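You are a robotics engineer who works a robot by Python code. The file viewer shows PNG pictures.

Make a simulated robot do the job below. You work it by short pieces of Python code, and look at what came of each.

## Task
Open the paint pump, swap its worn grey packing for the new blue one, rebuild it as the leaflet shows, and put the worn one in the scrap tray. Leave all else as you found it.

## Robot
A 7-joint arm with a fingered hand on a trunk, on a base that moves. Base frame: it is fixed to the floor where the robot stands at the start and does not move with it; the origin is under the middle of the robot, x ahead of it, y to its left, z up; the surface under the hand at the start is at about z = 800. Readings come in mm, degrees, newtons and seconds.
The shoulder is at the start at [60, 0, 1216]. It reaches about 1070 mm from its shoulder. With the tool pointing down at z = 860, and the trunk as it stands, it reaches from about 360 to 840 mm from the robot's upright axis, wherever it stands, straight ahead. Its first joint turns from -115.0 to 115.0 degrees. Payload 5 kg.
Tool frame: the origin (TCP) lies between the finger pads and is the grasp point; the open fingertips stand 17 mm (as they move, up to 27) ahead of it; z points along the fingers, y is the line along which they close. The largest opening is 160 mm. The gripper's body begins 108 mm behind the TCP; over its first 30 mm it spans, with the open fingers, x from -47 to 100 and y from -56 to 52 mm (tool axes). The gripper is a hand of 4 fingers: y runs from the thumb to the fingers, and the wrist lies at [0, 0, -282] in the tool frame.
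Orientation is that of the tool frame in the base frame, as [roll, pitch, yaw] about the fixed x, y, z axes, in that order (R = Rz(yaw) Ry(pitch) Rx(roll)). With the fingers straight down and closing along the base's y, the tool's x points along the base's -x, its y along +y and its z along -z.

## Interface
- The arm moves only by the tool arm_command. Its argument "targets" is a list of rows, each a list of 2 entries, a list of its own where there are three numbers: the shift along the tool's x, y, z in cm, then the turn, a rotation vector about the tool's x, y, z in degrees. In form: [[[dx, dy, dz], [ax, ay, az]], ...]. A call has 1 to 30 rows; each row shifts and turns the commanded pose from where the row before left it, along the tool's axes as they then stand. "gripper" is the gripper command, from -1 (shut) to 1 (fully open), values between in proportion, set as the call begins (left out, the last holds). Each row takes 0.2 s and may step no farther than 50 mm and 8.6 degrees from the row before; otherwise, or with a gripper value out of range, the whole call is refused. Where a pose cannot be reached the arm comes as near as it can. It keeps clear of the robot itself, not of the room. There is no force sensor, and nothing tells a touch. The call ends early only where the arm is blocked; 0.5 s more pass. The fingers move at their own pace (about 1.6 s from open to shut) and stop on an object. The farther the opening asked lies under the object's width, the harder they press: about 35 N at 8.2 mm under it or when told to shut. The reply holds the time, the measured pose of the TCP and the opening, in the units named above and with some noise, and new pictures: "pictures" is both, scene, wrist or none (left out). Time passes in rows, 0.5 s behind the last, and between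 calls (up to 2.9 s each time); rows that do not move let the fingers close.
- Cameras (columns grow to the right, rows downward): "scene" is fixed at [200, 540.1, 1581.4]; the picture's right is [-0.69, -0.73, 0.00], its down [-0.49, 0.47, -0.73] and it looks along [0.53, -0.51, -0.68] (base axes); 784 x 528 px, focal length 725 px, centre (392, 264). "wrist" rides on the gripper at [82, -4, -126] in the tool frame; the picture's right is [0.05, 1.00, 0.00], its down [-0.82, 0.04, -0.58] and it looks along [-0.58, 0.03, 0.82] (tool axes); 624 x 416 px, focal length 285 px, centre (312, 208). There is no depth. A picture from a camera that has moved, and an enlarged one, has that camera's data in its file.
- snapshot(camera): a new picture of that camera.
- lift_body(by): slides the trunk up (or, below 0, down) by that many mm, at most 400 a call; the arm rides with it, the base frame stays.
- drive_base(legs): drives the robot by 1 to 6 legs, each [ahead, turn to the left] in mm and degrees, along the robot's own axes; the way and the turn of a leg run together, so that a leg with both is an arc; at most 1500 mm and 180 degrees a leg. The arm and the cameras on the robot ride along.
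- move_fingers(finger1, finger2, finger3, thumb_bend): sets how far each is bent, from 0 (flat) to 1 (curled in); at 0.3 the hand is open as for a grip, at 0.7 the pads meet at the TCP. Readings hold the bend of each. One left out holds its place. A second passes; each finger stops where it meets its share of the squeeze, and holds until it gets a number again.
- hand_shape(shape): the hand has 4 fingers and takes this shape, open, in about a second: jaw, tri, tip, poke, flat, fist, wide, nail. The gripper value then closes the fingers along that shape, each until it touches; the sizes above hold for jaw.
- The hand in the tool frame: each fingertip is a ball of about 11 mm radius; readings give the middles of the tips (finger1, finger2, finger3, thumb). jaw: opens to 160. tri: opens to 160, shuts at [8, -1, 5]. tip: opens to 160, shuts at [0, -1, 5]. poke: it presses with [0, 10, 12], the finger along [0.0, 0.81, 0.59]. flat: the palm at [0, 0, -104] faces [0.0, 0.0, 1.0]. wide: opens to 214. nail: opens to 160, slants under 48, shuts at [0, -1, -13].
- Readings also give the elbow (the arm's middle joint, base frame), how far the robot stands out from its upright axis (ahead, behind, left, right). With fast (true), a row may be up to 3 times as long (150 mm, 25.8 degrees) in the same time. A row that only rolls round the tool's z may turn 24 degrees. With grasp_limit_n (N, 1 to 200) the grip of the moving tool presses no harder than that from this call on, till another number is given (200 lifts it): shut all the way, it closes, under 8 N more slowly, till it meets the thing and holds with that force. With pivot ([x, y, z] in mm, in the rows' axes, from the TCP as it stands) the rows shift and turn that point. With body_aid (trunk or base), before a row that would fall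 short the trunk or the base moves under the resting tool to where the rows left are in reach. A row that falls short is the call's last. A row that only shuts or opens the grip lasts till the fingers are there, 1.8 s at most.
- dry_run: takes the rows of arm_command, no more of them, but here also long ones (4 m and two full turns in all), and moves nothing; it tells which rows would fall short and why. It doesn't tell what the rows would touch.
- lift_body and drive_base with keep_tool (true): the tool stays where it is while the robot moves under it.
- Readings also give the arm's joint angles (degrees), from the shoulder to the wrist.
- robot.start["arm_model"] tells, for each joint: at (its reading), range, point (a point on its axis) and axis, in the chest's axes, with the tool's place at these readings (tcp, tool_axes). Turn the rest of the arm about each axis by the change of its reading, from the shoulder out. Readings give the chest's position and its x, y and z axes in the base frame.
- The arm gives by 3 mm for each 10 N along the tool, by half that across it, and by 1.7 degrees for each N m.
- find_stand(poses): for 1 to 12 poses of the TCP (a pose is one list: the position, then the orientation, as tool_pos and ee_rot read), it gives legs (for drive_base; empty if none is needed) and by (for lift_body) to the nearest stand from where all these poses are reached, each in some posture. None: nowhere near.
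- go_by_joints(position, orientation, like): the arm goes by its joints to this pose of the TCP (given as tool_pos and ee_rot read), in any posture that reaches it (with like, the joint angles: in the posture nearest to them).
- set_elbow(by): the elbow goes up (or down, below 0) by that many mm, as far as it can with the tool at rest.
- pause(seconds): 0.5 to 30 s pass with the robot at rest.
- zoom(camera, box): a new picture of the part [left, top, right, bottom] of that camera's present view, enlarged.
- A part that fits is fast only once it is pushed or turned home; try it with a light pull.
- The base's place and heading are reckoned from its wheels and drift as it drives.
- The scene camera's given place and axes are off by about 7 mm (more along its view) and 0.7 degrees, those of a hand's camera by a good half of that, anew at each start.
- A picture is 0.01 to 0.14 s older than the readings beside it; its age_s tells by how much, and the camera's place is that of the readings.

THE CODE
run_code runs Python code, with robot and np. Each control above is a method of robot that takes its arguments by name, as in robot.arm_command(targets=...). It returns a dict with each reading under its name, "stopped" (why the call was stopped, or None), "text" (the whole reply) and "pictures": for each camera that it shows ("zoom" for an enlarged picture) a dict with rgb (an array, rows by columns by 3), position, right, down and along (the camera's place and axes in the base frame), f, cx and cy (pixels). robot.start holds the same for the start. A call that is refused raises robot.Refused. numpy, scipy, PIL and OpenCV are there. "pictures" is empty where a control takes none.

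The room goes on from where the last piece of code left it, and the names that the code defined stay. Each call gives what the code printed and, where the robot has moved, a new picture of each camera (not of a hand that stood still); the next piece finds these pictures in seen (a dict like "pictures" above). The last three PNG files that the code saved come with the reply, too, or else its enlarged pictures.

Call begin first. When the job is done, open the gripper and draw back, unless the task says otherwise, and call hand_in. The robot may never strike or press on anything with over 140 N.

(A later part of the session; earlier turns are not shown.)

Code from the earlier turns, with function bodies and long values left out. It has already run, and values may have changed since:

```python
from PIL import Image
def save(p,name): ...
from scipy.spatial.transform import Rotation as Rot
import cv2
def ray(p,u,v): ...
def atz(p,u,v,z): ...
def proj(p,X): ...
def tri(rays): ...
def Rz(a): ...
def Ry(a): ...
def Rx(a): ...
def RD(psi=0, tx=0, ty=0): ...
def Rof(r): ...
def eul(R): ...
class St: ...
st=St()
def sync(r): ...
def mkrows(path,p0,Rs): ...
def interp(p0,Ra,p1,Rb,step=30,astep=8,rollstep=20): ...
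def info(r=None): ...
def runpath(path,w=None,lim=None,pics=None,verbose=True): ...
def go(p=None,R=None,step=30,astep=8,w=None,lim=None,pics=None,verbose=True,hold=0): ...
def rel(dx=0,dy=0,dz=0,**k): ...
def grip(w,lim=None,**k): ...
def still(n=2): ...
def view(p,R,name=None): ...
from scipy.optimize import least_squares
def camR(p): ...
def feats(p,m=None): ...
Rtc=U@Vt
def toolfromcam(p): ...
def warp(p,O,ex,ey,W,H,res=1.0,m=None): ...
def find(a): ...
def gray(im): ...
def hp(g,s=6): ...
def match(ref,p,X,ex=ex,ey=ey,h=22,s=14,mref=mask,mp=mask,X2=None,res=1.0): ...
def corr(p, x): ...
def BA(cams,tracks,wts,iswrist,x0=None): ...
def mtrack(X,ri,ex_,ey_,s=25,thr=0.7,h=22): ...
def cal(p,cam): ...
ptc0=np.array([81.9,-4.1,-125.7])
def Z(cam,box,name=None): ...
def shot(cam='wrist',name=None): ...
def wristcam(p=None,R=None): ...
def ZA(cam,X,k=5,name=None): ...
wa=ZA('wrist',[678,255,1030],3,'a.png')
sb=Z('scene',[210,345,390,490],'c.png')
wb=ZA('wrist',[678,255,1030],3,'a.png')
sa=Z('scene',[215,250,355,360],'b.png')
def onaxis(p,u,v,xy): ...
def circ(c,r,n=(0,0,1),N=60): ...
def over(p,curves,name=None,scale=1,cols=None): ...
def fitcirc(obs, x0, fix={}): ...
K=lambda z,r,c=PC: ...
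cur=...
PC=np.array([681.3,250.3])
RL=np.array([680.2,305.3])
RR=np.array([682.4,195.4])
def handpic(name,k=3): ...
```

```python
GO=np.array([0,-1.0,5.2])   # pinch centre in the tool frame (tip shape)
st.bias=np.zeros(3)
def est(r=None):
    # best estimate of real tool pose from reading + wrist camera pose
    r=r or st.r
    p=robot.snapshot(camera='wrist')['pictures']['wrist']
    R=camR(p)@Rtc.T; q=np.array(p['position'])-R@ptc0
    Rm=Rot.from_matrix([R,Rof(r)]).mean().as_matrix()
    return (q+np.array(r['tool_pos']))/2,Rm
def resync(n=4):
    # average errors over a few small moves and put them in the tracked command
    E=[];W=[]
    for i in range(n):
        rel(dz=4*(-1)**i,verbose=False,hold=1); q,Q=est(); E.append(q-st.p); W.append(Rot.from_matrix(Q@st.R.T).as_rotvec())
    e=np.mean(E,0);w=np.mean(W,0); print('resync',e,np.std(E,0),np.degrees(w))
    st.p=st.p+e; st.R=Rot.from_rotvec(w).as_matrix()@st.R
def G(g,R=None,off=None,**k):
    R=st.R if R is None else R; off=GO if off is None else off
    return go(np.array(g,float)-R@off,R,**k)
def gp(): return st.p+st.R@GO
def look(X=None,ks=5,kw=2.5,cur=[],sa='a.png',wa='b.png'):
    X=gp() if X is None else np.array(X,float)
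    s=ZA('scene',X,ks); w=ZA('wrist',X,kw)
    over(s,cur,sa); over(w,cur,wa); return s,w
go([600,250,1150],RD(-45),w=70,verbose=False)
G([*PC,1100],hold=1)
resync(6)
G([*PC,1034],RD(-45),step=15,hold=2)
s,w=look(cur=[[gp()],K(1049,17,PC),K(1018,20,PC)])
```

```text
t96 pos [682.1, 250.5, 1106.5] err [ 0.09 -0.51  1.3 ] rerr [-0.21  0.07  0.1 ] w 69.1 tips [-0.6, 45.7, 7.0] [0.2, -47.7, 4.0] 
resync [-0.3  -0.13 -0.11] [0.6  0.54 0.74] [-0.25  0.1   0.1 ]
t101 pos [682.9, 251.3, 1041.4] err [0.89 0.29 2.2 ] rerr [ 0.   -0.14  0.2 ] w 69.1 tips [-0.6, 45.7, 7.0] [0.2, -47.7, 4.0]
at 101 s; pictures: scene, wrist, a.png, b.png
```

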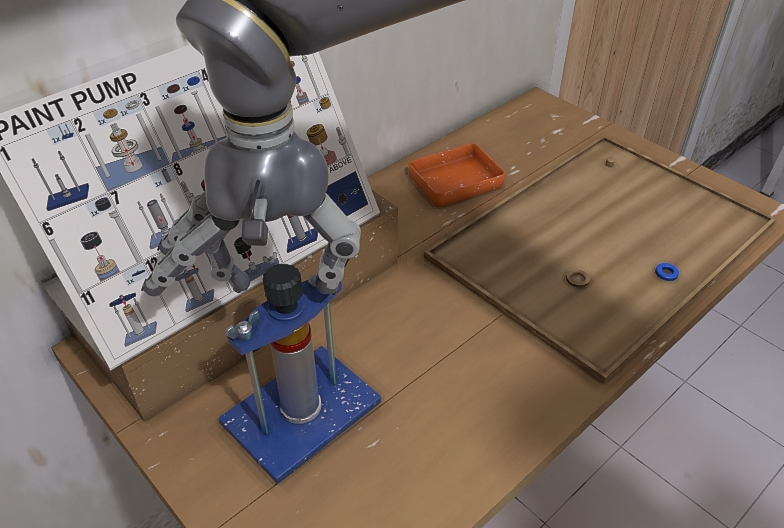

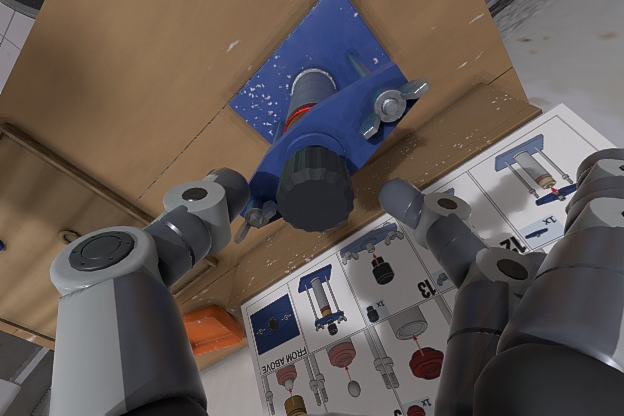

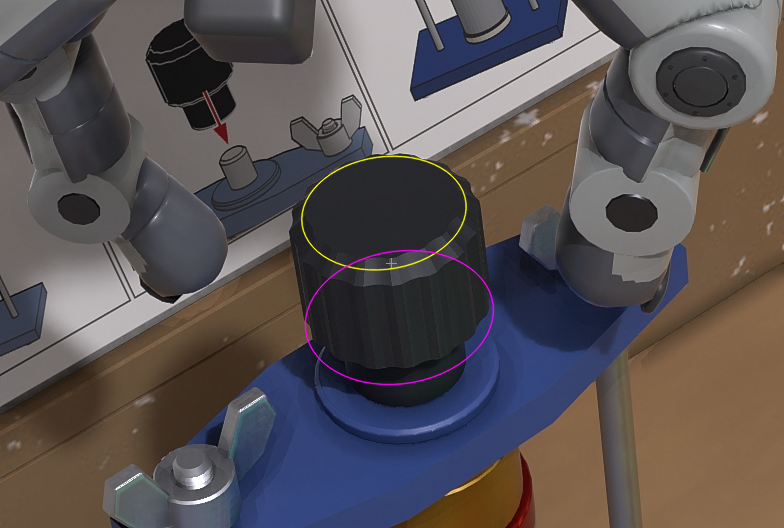

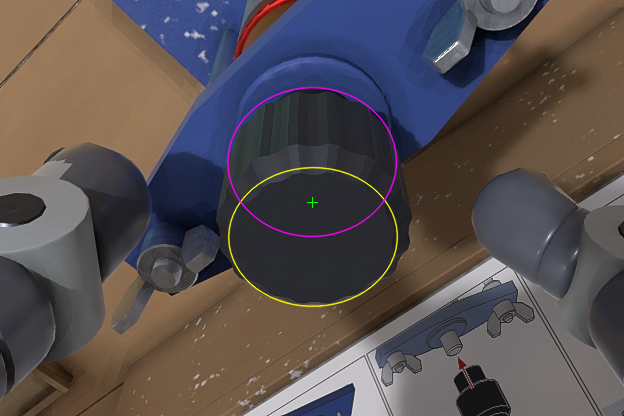

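```python
grip(0,lim=10); still(2); info()
s0=ZA('scene',[*PC,1015],6,'a.png')
rel(dz=6,step=2,hold=2)
s1=ZA('scene',[*PC,1015],6,'b.png')
w=ZA('wrist',[*PC,1020],2.5,'c.png')
```

```text
t104 pos [683.6, 250.9, 1040.4] err [ 1.59 -0.11  1.2 ] rerr [ 0.14 -0.14 -0.  ] w 36.1 tips [0.8, 27.0, 6.8] [-0.1, -30.3, 3.9] 
t105 pos [683.6, 250.8, 1040.5] err [ 1.59 -0.21  1.3 ] rerr [ 0.14 -0.14 -0.  ] w 36.0 tips [0.8, 27.0, 6.8] [-0.1, -30.3, 3.9] 
t106 pos [683.0, 251.4, 1046.3] err [0.99 0.39 1.1 ] rerr [ 0.14 -0.14 -0.  ] w 35.7 tips [0.8, 27.0, 6.8] [-0.1, -30.3, 3.9]
at 106 s; pictures: scene, wrist, a.png, b.png, c.png
```

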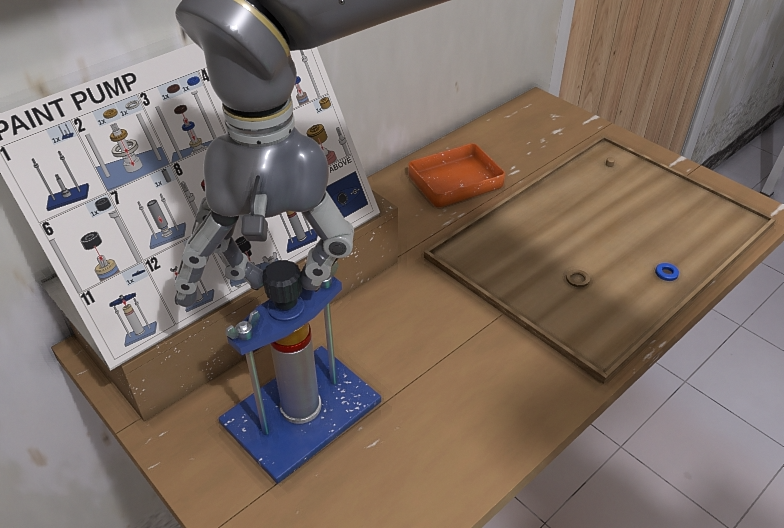

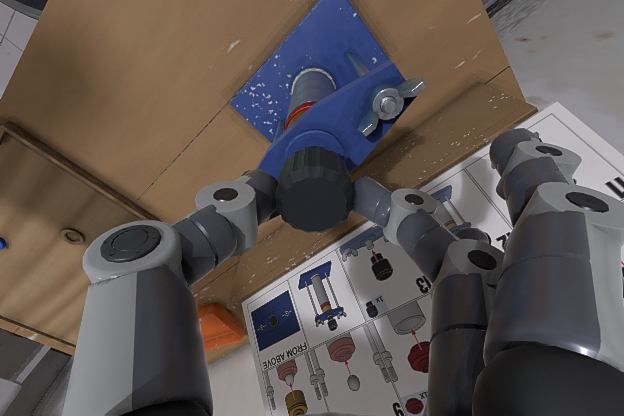

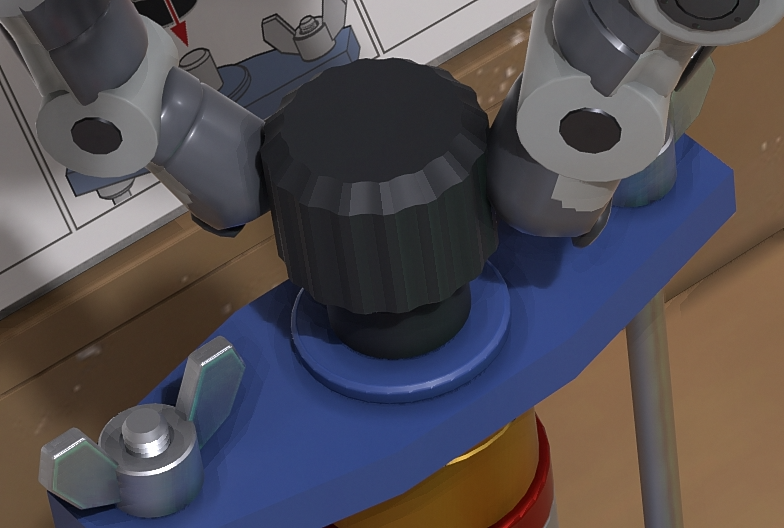

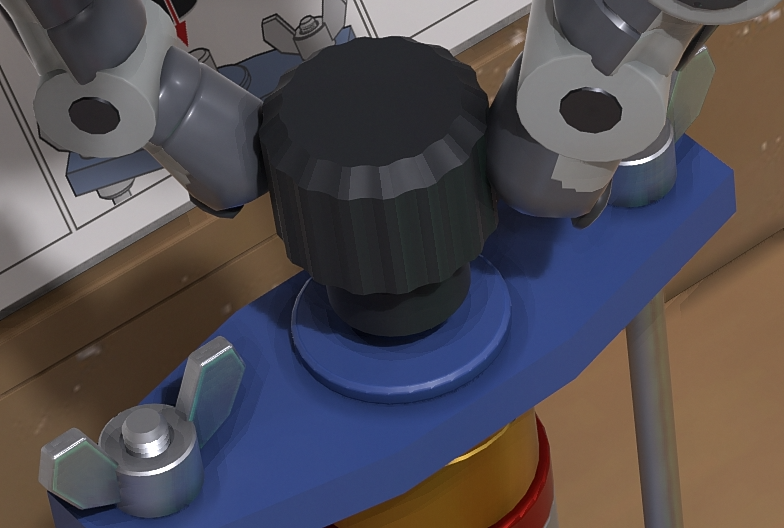

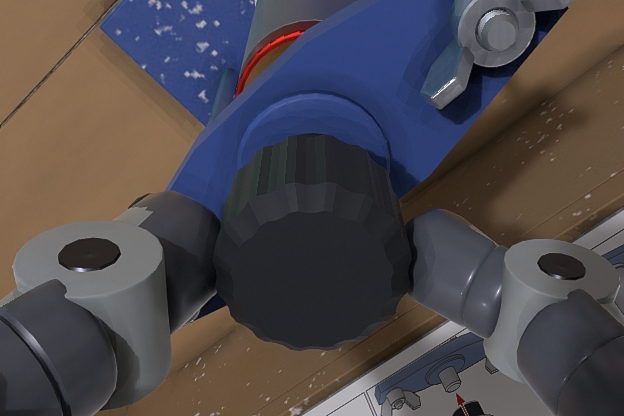

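```python
print(st.r['fingertips'],st.r['bend'])
log={}
log['knob']=dict(g=[*PC,1034],psi=-45,w=36.0,s0=s0,s1=s1,w1=w)
rel(dz=20,step=3,hold=1)
log['knob']['s2']=ZA('scene',[*PC,1015],6,'a.png')
rel(dz=50,step=15,hold=1)
s=ZA('scene',[*PC,1015],6,'b.png')
pg=Z('scene',[570,135,650,190],'c.png')
```

```text
[[30.2, 94.9, 5.4], [0.8, 27.0, 6.8], [-30.6, 94.8, 4.0], [-0.1, -30.3, 3.9]] [0.27, 0.62, 0.27, 0.61]
t109 pos [683.9, 251.6, 1066.7] err [1.89 0.59 1.5 ] rerr [ 0.14 -0.   -0.  ] w 35.7 tips [0.8, 27.0, 6.8] [-0.1, -30.3, 3.9] 
t110 pos [684.6, 251.0, 1116.0] err [ 2.59 -0.01  0.8 ] rerr [ 0.14 -0.   -0.  ] w 35.7 tips [0.8, 27.0, 6.8] [-0.1, -30.3, 3.9]
at 110 s; pictures: scene, wrist, a.png, b.png, c.png
```

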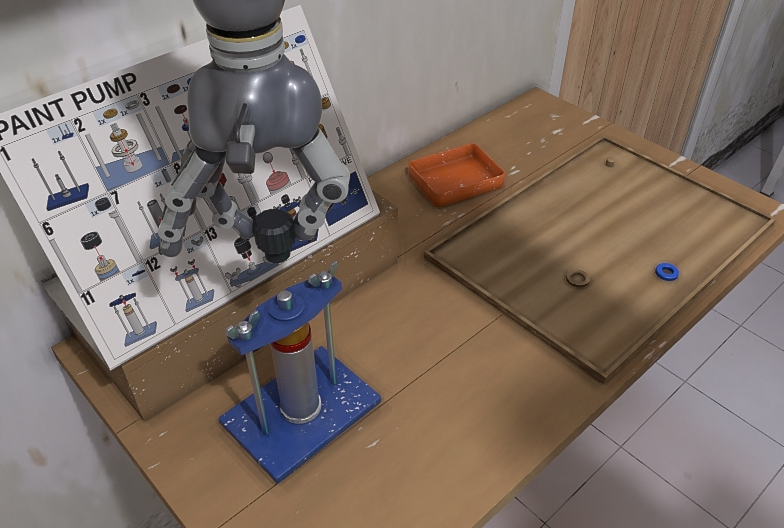

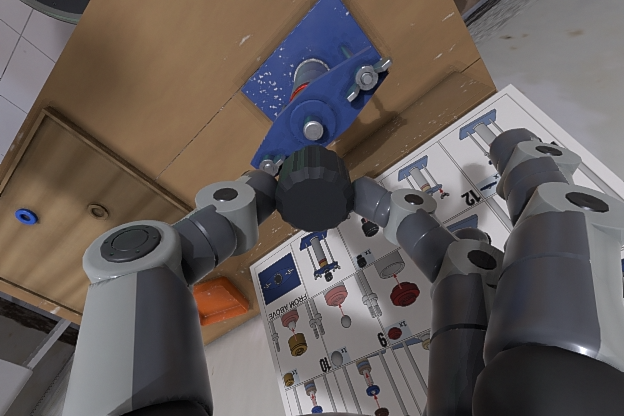

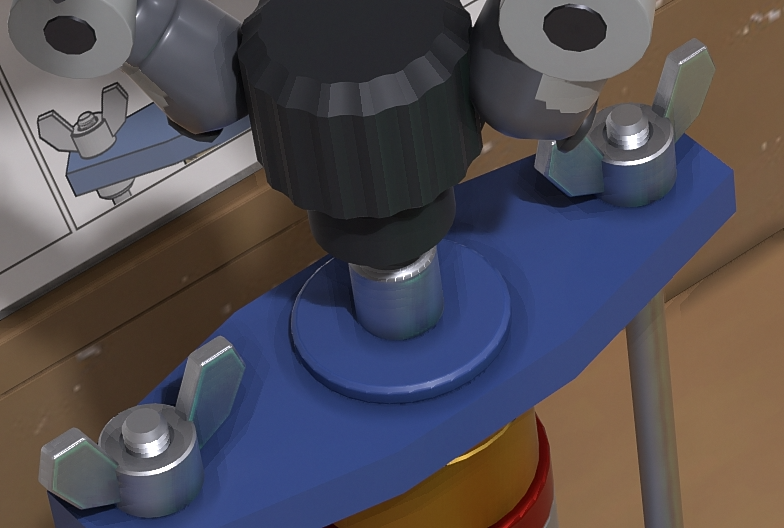

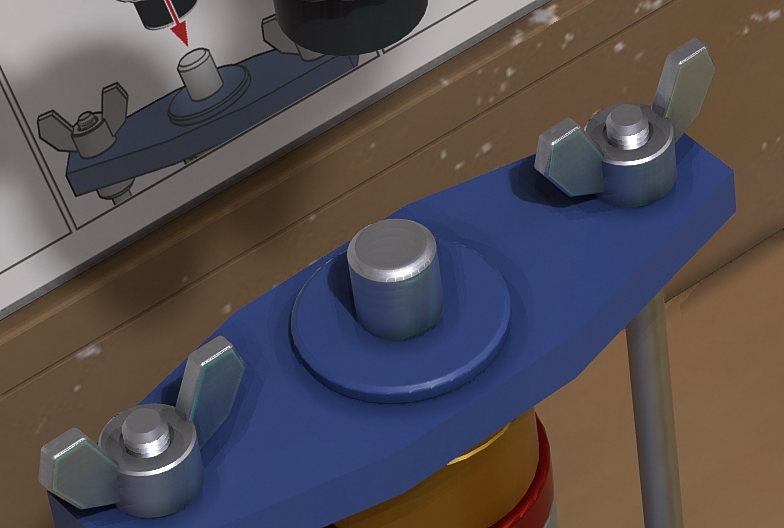

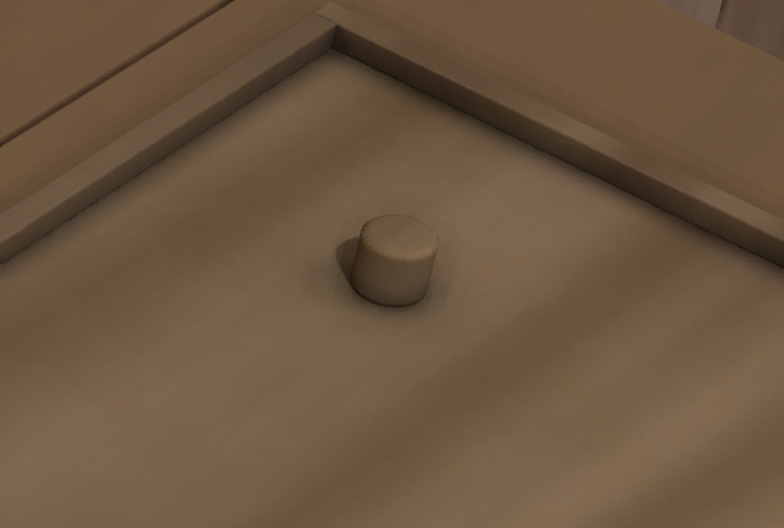

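```python
log['stud']=s
print('stud top',onaxis(s,391,246,PC),'boss top',onaxis(s,400,311,PC))
go([600,100,1116],RD(-20),step=35,verbose=False)
G([640,-400,950],RD(0),step=35,hold=1)
wv=shot('wrist')
w1=ZA('wrist',[722,-483,810],5,'a.png')
w2=ZA('wrist',[499,-307,810],5,'b.png')
s=ZA('scene',[499,-307,810],6,'c.png')
print(st.r['joint angles'])
```

```text
stud top [ 681.35  250.38 1019.42] boss top [ 681.41  250.47 1002.53]
t115 pos [641.0, -399.1, 953.3] err [ 1.  -0.1 -1.9] rerr [-0.1 -0.3 -0.1] w 35.6 tips [0.8, 27.0, 6.8] [-0.1, -30.3, 3.9] 
[44.8, 57.7, 19.6, 63.9, -38.9, 71.9, -134.5]
at 115 s; pictures: scene, wrist, a.png, b.png, c.png
```

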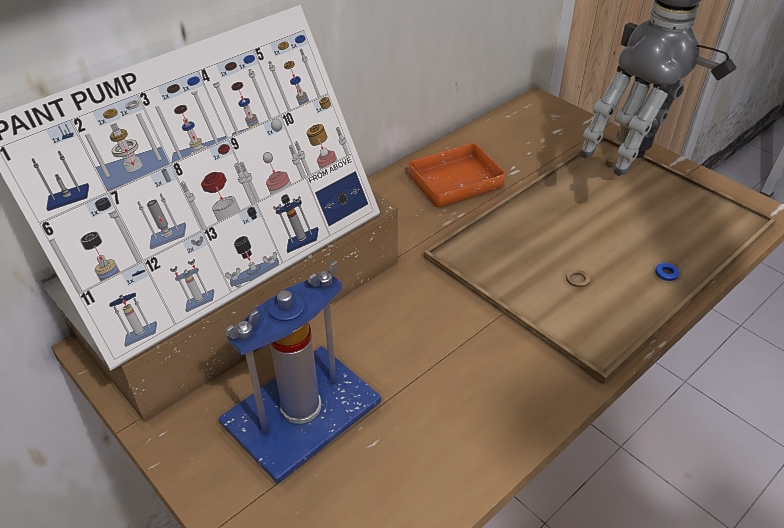

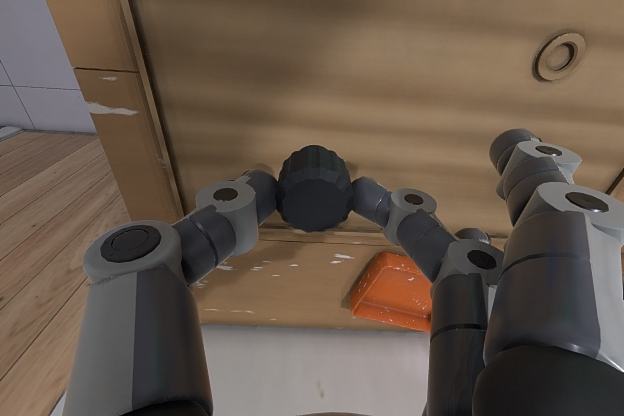

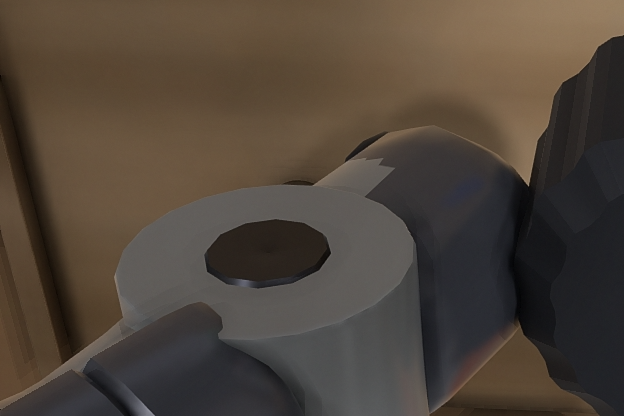

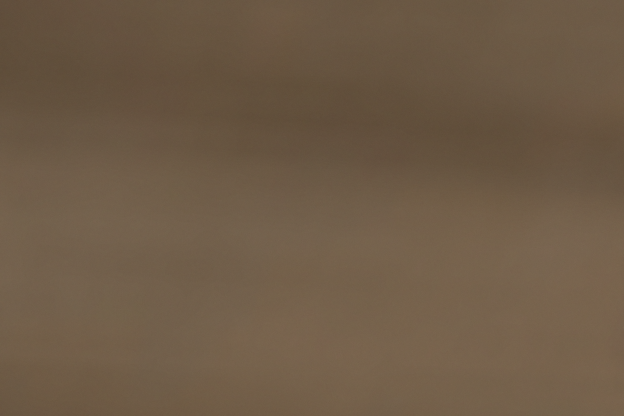

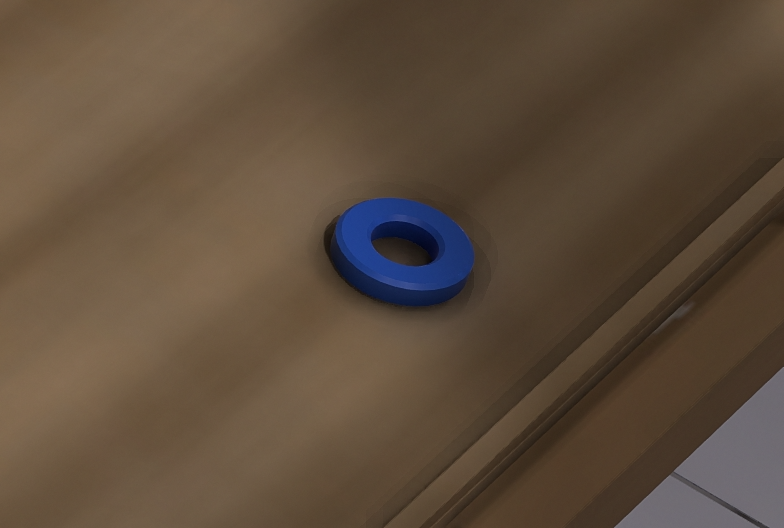

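```python
G([650,-430,870],RD(0),step=20,verbose=False)
G([650,-430,850],step=8,hold=1)
for i in range(6):
    rel(dz=-1.5,hold=1,verbose=False); q,Q=est(); print(gp()[2].round(1),q-st.p,st.r['width'],st.r['fingertips'][1],st.r['fingertips'][3])
s,w=look()
```

```text
t118 pos [649.4, -428.9, 854.4] err [-0.6  0.1 -0.8] rerr [-0.1 -0.2 -0.1] w 35.6 tips [0.8, 27.0, 6.8] [-0.1, -30.3, 3.9] 
848.5 [ 0.42  0.33 -1.94] 35.6 [0.8, 27.0, 6.8] [-0.1, -30.3, 3.9]
847.0 [ 1.31  0.06 -1.19] 35.6 [0.8, 27.0, 6.8] [-0.1, -30.3, 3.9]
845.5 [-0.56 -0.56 -1.24] 35.6 [0.8, 27.0, 6.8] [-0.1, -30.3, 3.9]
844.0 [ 0.66 -0.81  0.36] 35.6 [0.8, 27.0, 6.8] [-0.1, -30.3, 3.9]
842.5 [ 0.93 -0.27 -0.74] 35.6 [0.8, 27.0, 6.8] [-0.1, -30.3, 3.9]
841.0 [ 1.9  -0.02  0.16] 35.6 [0.8, 27.0, 6.8] [-0.1, -30.3, 3.9]
at 121 s; pictures: scene, wrist, a.png, b.png
```

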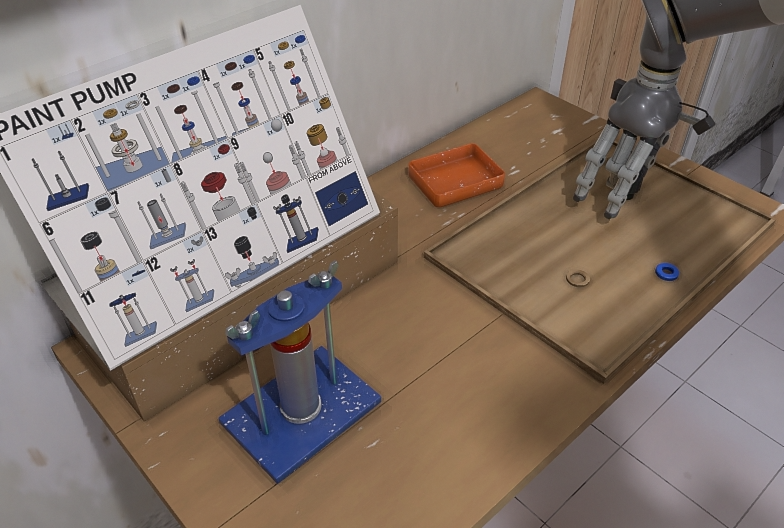

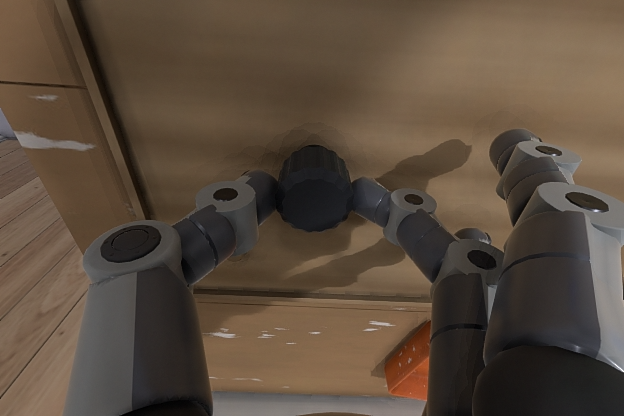

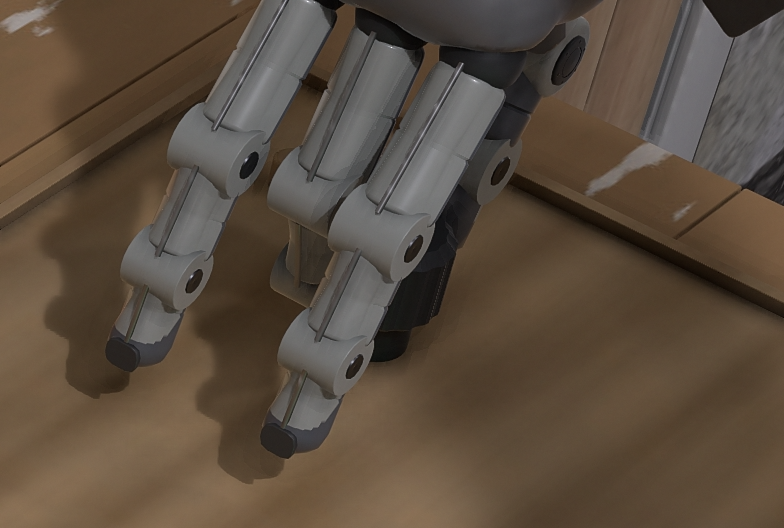

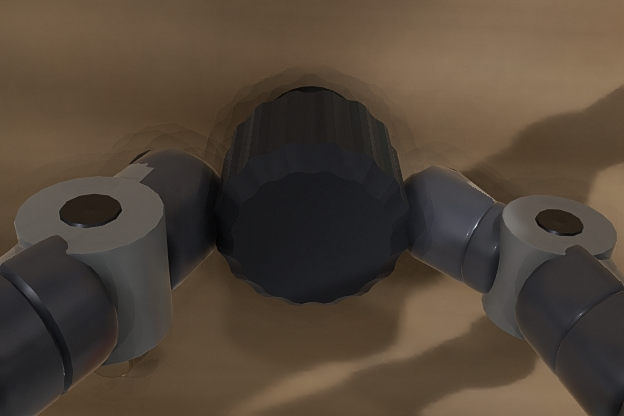

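```python
def down(n,dz=-1.5):
    for i in range(n):
        rel(dz=dz,hold=1,verbose=False); q,Q=est(); print(gp()[2].round(1),q-st.p,st.r['width'],st.r['fingertips'][1],st.r['fingertips'][3],st.r['joint angles'])
down(3)
s,w=look()
```

```text
839.5 [ 2.12 -0.11  1.32] 35.5 [0.8, 27.0, 6.8] [-0.1, -30.3, 3.9] [43.8, 71.7, 18.1, 52.3, -39.1, 68.5, -135.7]
838.0 [2.   0.08 2.41] 36.0 [0.8, 27.0, 6.8] [-0.1, -30.3, 3.9] [43.8, 71.7, 18.0, 52.2, -39.1, 68.5, -135.7]
836.5 [ 1.92 -0.17  3.55] 35.8 [0.8, 27.0, 6.8] [0.1, -30.1, 4.2] [43.8, 71.8, 18.1, 52.1, -39.1, 68.4, -135.8]
at 122 s; pictures: scene, wrist, a.png, b.png
```

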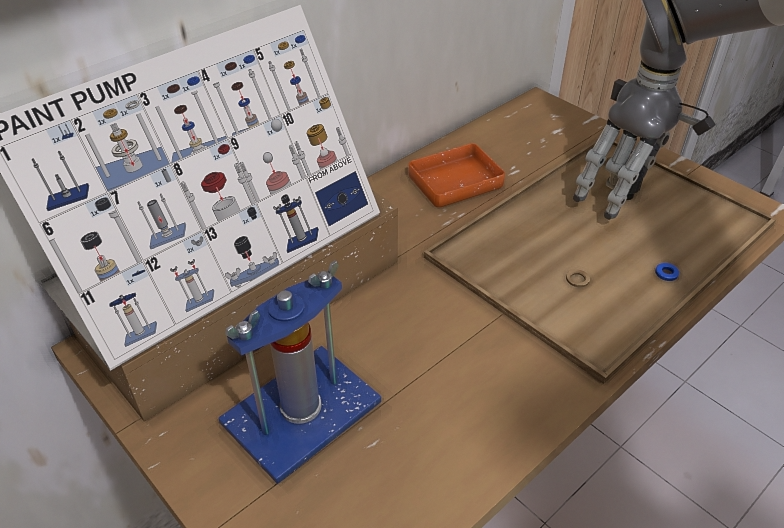

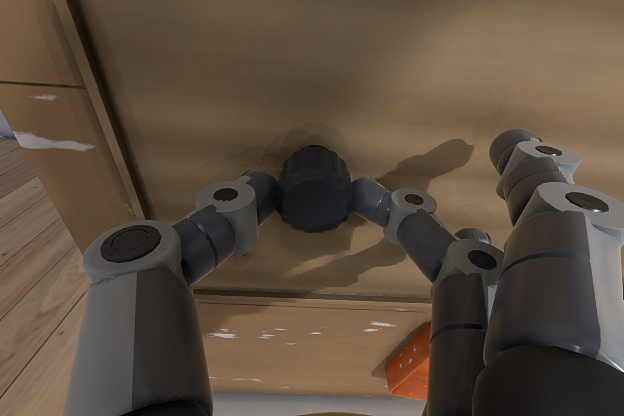

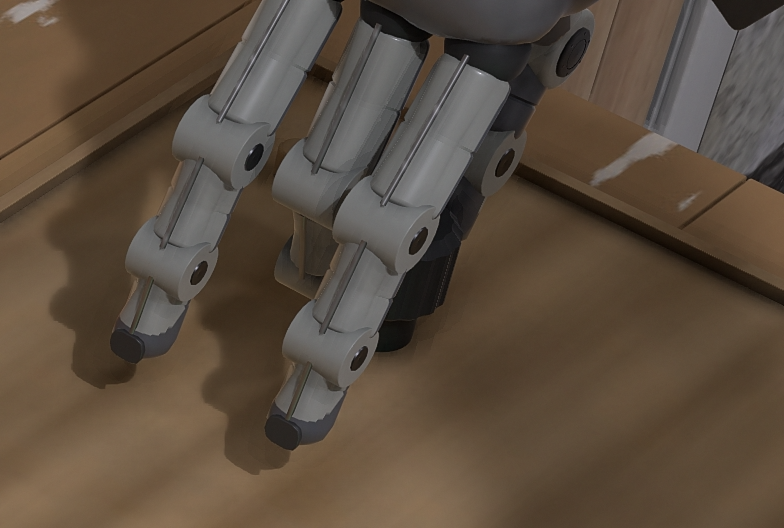

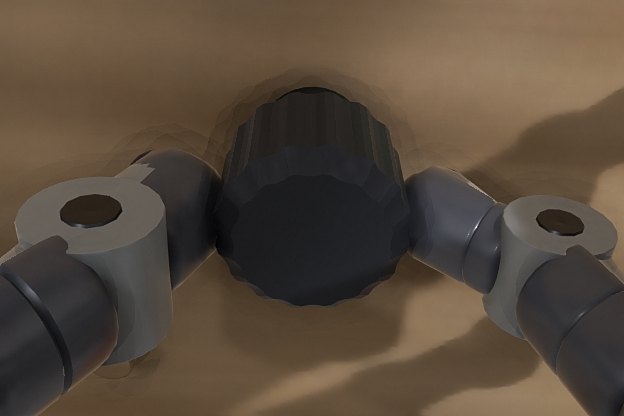

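```python
MZ=808.5
G([650,-430,840.5],verbose=False)
grip(62,hold=3)
log['knob']['mat']=[650,-430,841]; log['knob']['wm']=ZA('wrist',gp(),2.5,'a.png')
rel(dz=60,step=15); print(st.r['fingertips'])
rel(dz=140,step=35)
go([620,100,1100],RD(-45),step=40,w=40)
```

```text
t125 pos [651.9, -429.5, 845.2] err [ 1.9 -0.5 -0.5] rerr [-0.1 -0.2 -0.1] w 61.2 tips [-0.3, 40.7, 6.4] [0.0, -43.9, 3.7] 
t126 pos [650.4, -428.0, 908.2] err [0.4 1.  2.5] rerr [-0.1 -0.3 -0.1] w 61.3 tips [-0.3, 40.7, 6.4] [0.0, -43.9, 3.7] 
[[29.4, 123.9, -15.2], [-0.3, 40.7, 6.4], [-30.0, 122.8, -13.6], [0.0, -43.9, 3.7]]
t127 pos [650.6, -429.2, 1048.4] err [ 0.6 -0.2  2.7] rerr [-0.1 -0.1 -0. ] w 61.3 tips [-0.3, 40.7, 6.4] [0.0, -43.9, 3.7] 
t130 pos [622.6, 96.7, 1103.5] err [ 2.6 -3.3  3.5] rerr [-0.14 -0.14 -0.1 ] w 40.5 tips [-0.4, 29.1, 5.6] [-0.3, -33.0, 3.8]
at 130 s; pictures: scene, wrist, a.png
```

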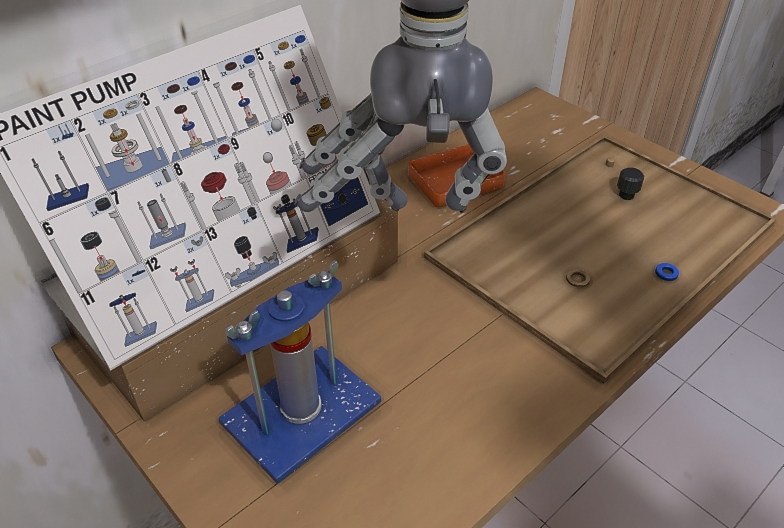

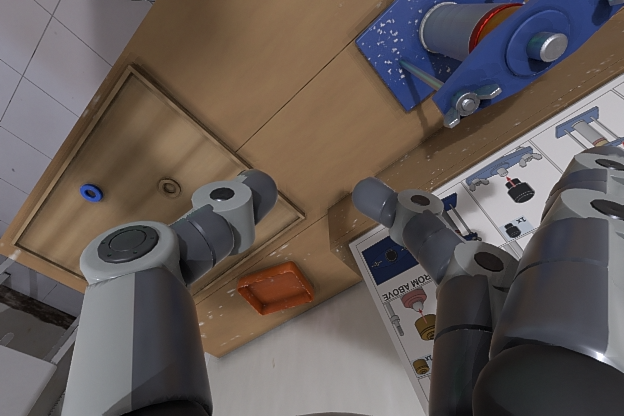

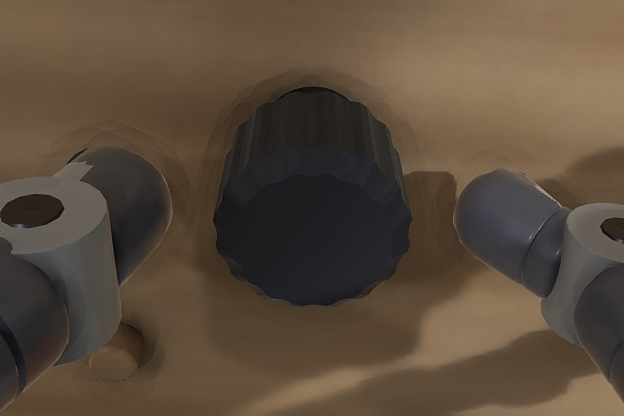

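```python
s=log['stud']
for a,b,c in [((559,130),(688,48),RR),((65,439),(217,345),RL)]:
    for z in (1019,1021,1023):
        A=atz(s,*a,z);B=atz(s,*b,z); print(z,(A+B)/2-[*c,z],np.linalg.norm(A-B),np.degrees(np.arctan2(*(A-B)[1::-1])))
print(onaxis(s,627,119,RR),onaxis(s,145,422,RL),onaxis(s,630,133,RR),onaxis(s,147,439,RL))
base0=Z('scene',[210,345,390,490])
def basecheck(show=False):
    b=Z('scene',[210,345,390,490]); out=[]
    for X in ([645,190,817.8],[640,312,817.8],[718,318,817.8]):
        m=match(base0,b,np.array(X),mref=None,mp=None,res=0.3,h=60,s=40)
        if m is not None and m[1]>0.6: out.append((atz(b,*m[0],817.8)-X)[:2].round(2).tolist())
        else: out.append(None)
    print('base shift',out)
    if show: save(b,'c.png')
basecheck()
G([*RR,1070],RD(-90),w=34,hold=1); print(st.r['text'])
```

```text
1019 [ 2.37 -1.7   0.  ] 31.56508699420628 91.25087168513217
1021 [ 0.64 -0.47  0.  ] 31.451881612078584 91.25087168513211
1023 [-1.08  0.77  0.  ] 31.33867622995077 91.25087168513204
1019 [ 2.89 -2.26  0.  ] 31.8994514925997 90.37482169979272
1021 [ 1.17 -1.42  0.  ] 31.78504694188371 90.37482169979276
1023 [-0.55 -0.57  0.  ] 31.670642391167775 90.37482169979258
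[ 682.39  195.39 1013.91] [ 680.11  305.11 1015.1 ] [ 682.21  195.13 1010.23] [ 680.22  305.35 1010.78]
base shift [[0.03, 0.03], [-0.05, 0.11], [0.05, 0.06]]
t132 pos [684.2, 197.1, 1076.7] err [0.8 1.7 1.5] rerr [-0.   0.1  0.2] w 33.2 tips [0.0, 26.7, 6.4] [-0.4, -29.9, 4.4] 
time: 132.2
tool_pos: [684.2, 197.1, 1076.7]
ee_rot: [-179.9, 0.0, 90.2]
width: 33.2
shape: tip
bend: [0.03, 0.62, 0.01, 0.62]
fingertips: [[29.6, 122.1, -12.2], [0.0, 26.7, 6.4], [-30.0, 124.5, -15.2], [-0.4, -29.9, 4.4]]
joint angles: [-9.5, 40.8, 12.8, 74.3, -31.1, 77.8, 0.8]
elbow: [338.9, 53.9, 1481.4]
joints allow a turn about the tool's z of: [260.0, -190.0]
trunk travel left (down, up): [-825.0, 165.0]
robot x, y, heading: [0.8, 1.4, -0.0]
stands out: [824.0, 302.0, 345.0, 345.0]
chest position: [-0.5, 0.6, 1216.3]
chest axes: [[1.0, 0.0, -0.0001], [0.0, 1.0, -0.0003], [0.0001, 0.0003, 1.0]]
at 132 s; pictures: scene, wrist, 190_zoom.png, 191_zoom.png
```

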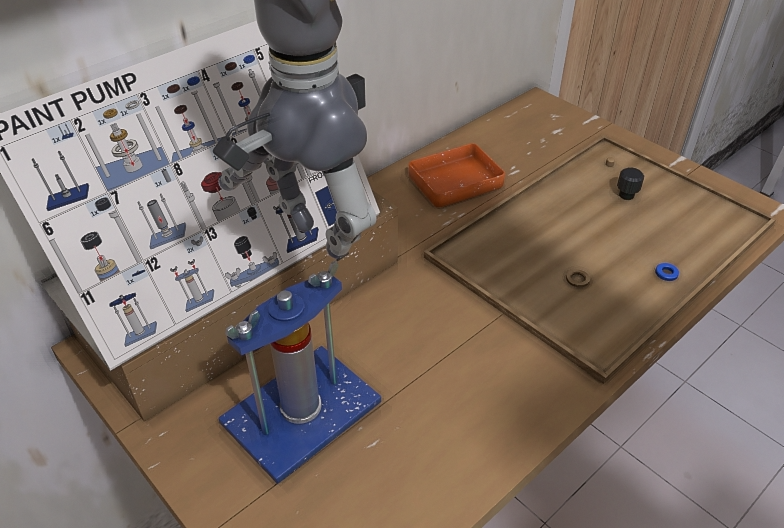

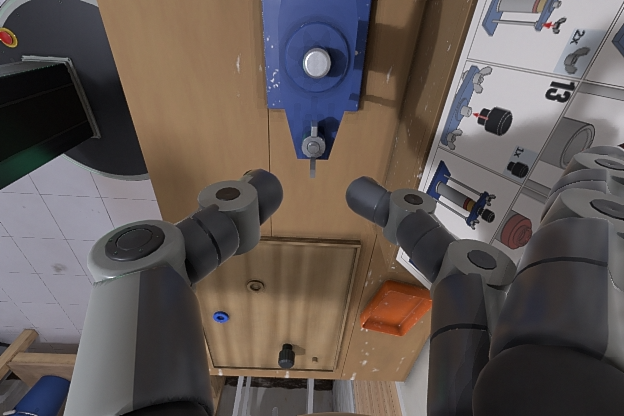

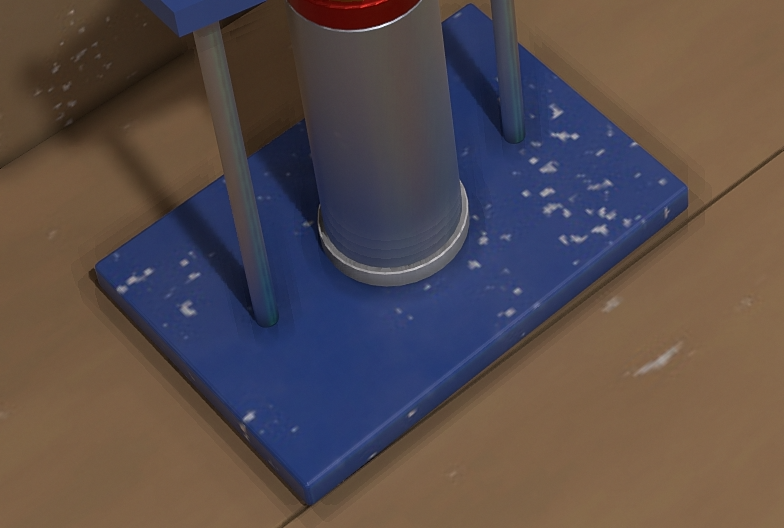

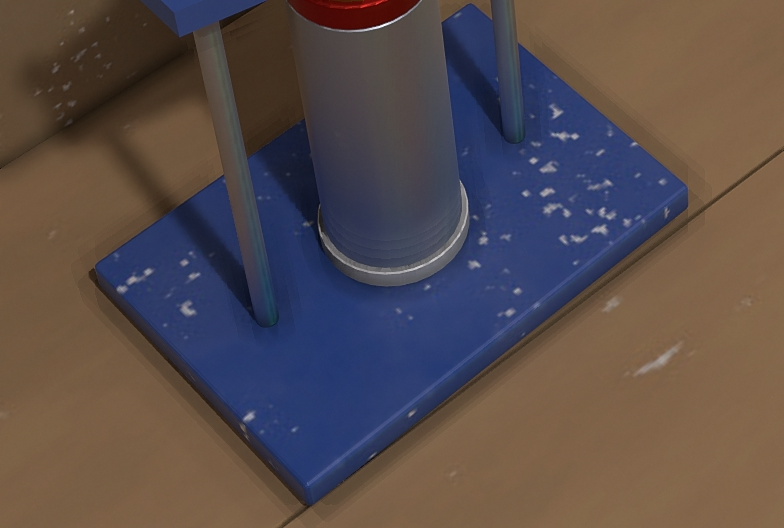

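```python
GZ=np.array([0,0,5.2])
def fine(g,R=None,off=None,tol=0.8,n=3,step=10,verbose=True,usez=True):
    R=st.R if R is None else R; off=GO if off is None else off
    tgt=np.array(g,float)-R@off
    go(tgt,R,step=step,hold=1,verbose=False)
    for i in range(n):
        q,Q=est(); e=q-tgt
        if not usez: e[2]=0
        if verbose: print('fine err',e,'cmd off',st.p-tgt)
        if np.abs(e).max()<tol: break
        go(st.p-0.7*e,hold=1,verbose=False)
    return st.p-tgt
G([*RR,1030],RD(-89),off=GZ,w=30,step=12)
o=fine([*RR,1013],RD(-89),off=GZ,step=6)
def tips(r=None):
    r=r or st.r; q,Q=est(); return [q+Q@np.array(t) for t in r['fingertips']]
s,w=look([*RR,1010],6,4,cur=[K(1010.3,8.5,RR),K(1014,3,RR)])
```

```text
t133 pos [683.2, 195.6, 1036.1] err [0.8 0.2 0.9] rerr [-0.   0.1  0.2] w 31.2 tips [0.0, 25.4, 6.3] [0.4, -27.7, 4.3] 
fine err [-0.19 -0.9   1.36] cmd off [0. 0. 0.]
fine err [ 0.07  0.67 -0.53] cmd off [ 0.13  0.63 -0.95]
at 135 s; pictures: scene, wrist, a.png, b.png
```

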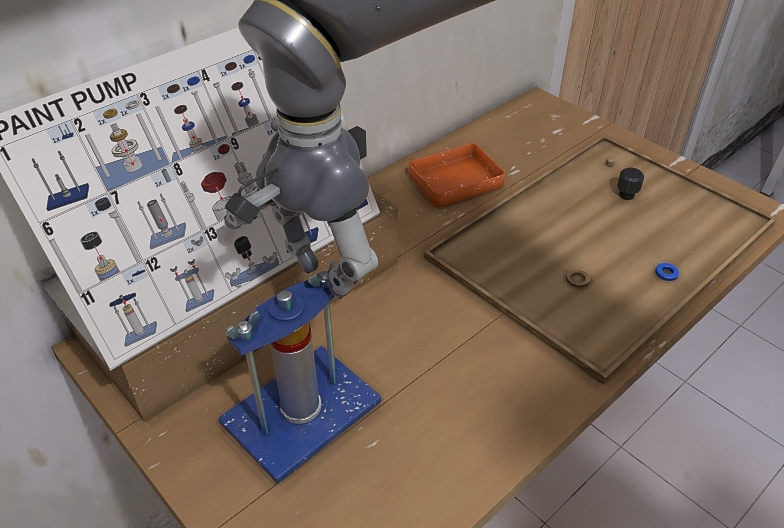

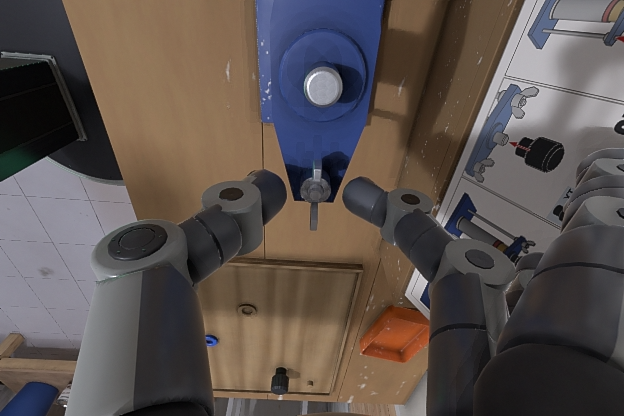

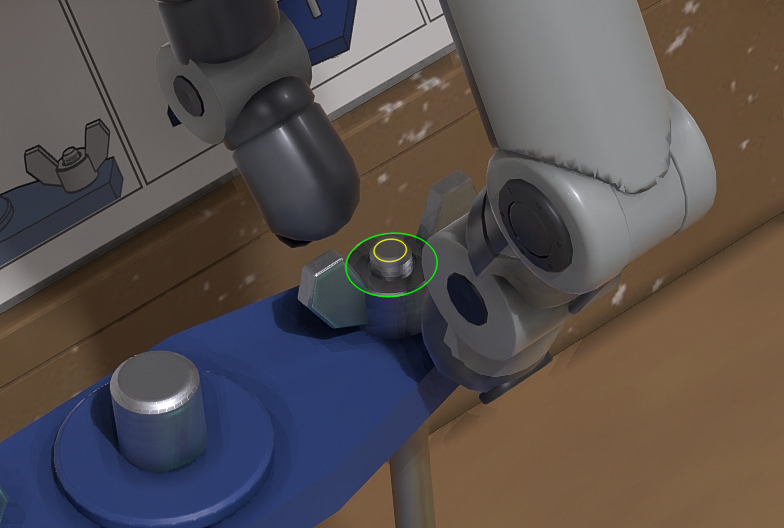

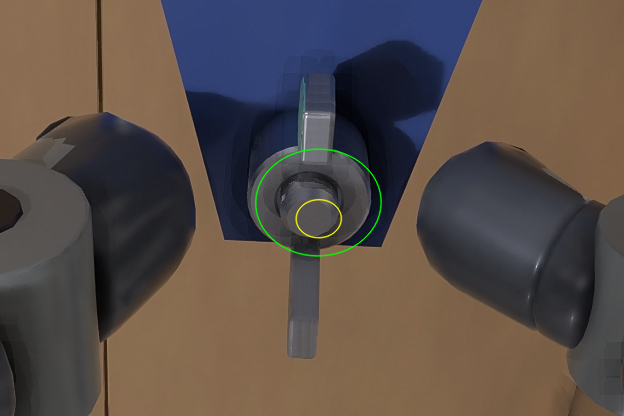

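```python
def roll(psi_from,psi_to,step=20,dz=0,hold=0,**k):
    n=int(np.ceil(abs(psi_to-psi_from)/step)); p0=st.p.copy()
    path=[(p0+np.array([0,0,dz*i/n]),RD(psi_from+(psi_to-psi_from)*i/n)) for i in range(1,n+1)]
    path+=[path[-1]]*hold
    return runpath(path,**k)
rel(dz=-1.0,verbose=False)
grip(0,lim=20); print(st.r['fingertips'])
roll(-89,-60,step=5,hold=1)
s,w=look([*RR,1010],6,4)
basecheck()
```

```text
t138 pos [683.9, 196.3, 1017.4] err [1.37 0.27 1.15] rerr [-0.   0.1  0.2] w 13.0 tips [0.1, 15.0, 4.5] [0.4, -17.6, 2.8] 
[[30.1, 110.2, -3.9], [0.1, 15.0, 4.5], [-29.9, 111.8, -3.1], [0.4, -17.6, 2.8]]
t139 pos [683.7, 196.4, 1017.8] err [1.17 0.37 1.55] rerr [-0.04 -0.14  0.2 ] w 12.2 tips [0.5, 15.3, 6.0] [0.4, -17.6, 2.8] 
base shift [[0.03, 0.03], [-0.04, 0.11], [0.05, 0.05]]
at 139 s; pictures: scene, wrist, a.png, b.png
```

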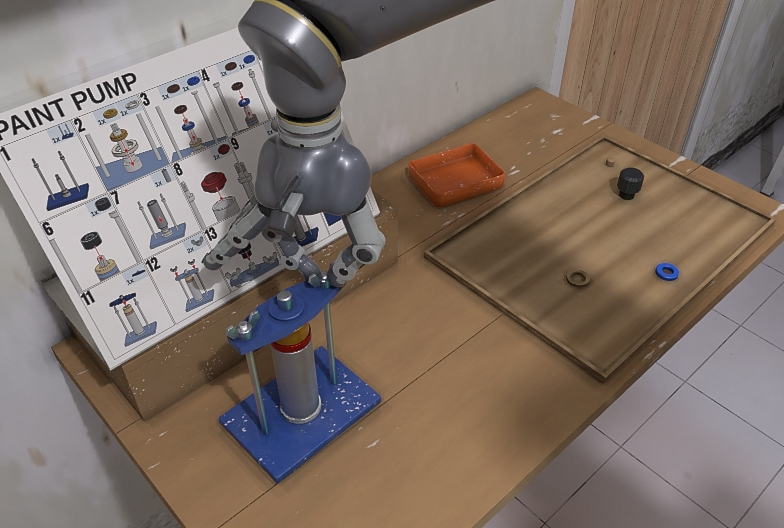

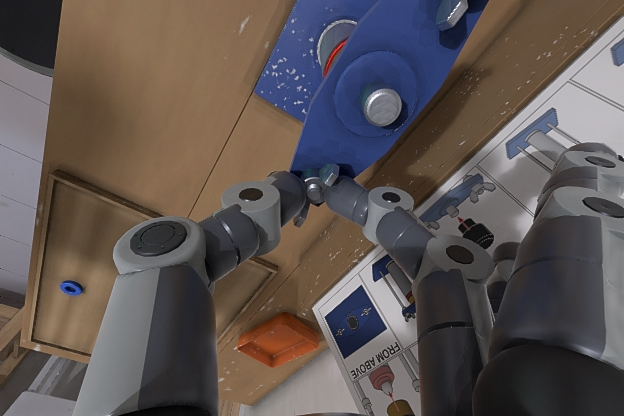

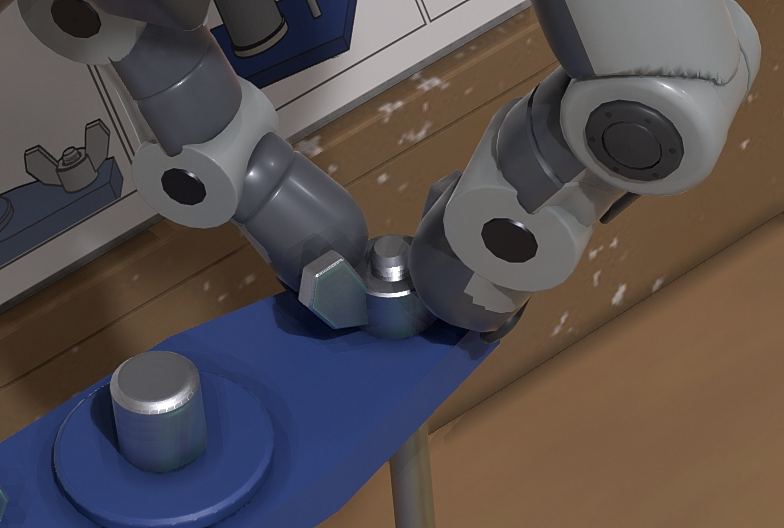

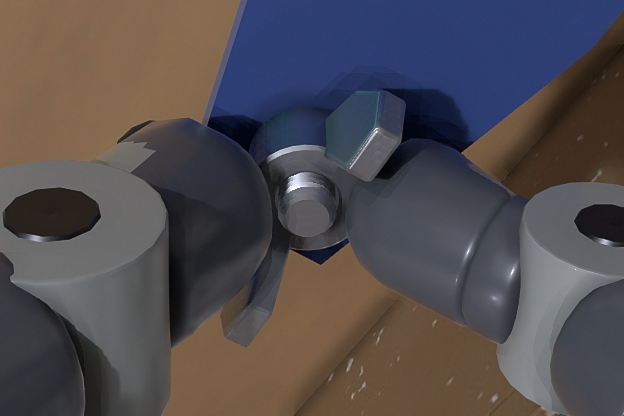

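```python
grip(0,lim=35)
for a in (-60,-52,-44):
    roll(a,a+8,step=3,hold=1); print(st.r['fingertips'])
s,w=look([*RR,1010],6,4)
basecheck()
```

```text
t140 pos [683.8, 196.4, 1017.9] err [1.27 0.37 1.65] rerr [-0.09 -0.05  0.3 ] w 11.8 tips [0.5, 15.3, 6.0] [0.4, -17.6, 2.8] 
t140 pos [683.4, 196.1, 1018.9] err [0.87 0.07 2.65] rerr [-0.1 -0.2 -0.1] w 11.7 tips [0.5, 15.3, 6.0] [-0.3, -17.8, 3.8] 
[[29.6, 117.2, -8.0], [0.5, 15.3, 6.0], [-29.5, 119.4, -9.3], [-0.3, -17.8, 3.8]]
t141 pos [683.4, 196.1, 1018.9] err [0.87 0.07 2.65] rerr [-0.06 -0.35  0.1 ] w 11.7 tips [0.5, 15.3, 6.0] [-0.3, -17.8, 3.8] 
[[29.6, 117.2, -8.0], [0.5, 15.3, 6.0], [-29.5, 119.4, -9.3], [-0.3, -17.8, 3.8]]
t142 pos [683.6, 196.0, 1019.0] err [ 1.07 -0.03  2.75] rerr [0.14 0.02 0.2 ] w 11.7 tips [0.5, 15.3, 6.0] [-0.3, -17.8, 3.8] 
[[29.6, 117.2, -8.0], [0.5, 15.3, 6.0], [-29.5, 119.4, -9.3], [-0.3, -17.8, 3.8]]
base shift [[0.03, 0.03], [-0.04, 0.1], [0.05, 0.05]]
at 142 s; pictures: scene, wrist, a.png, b.png
```

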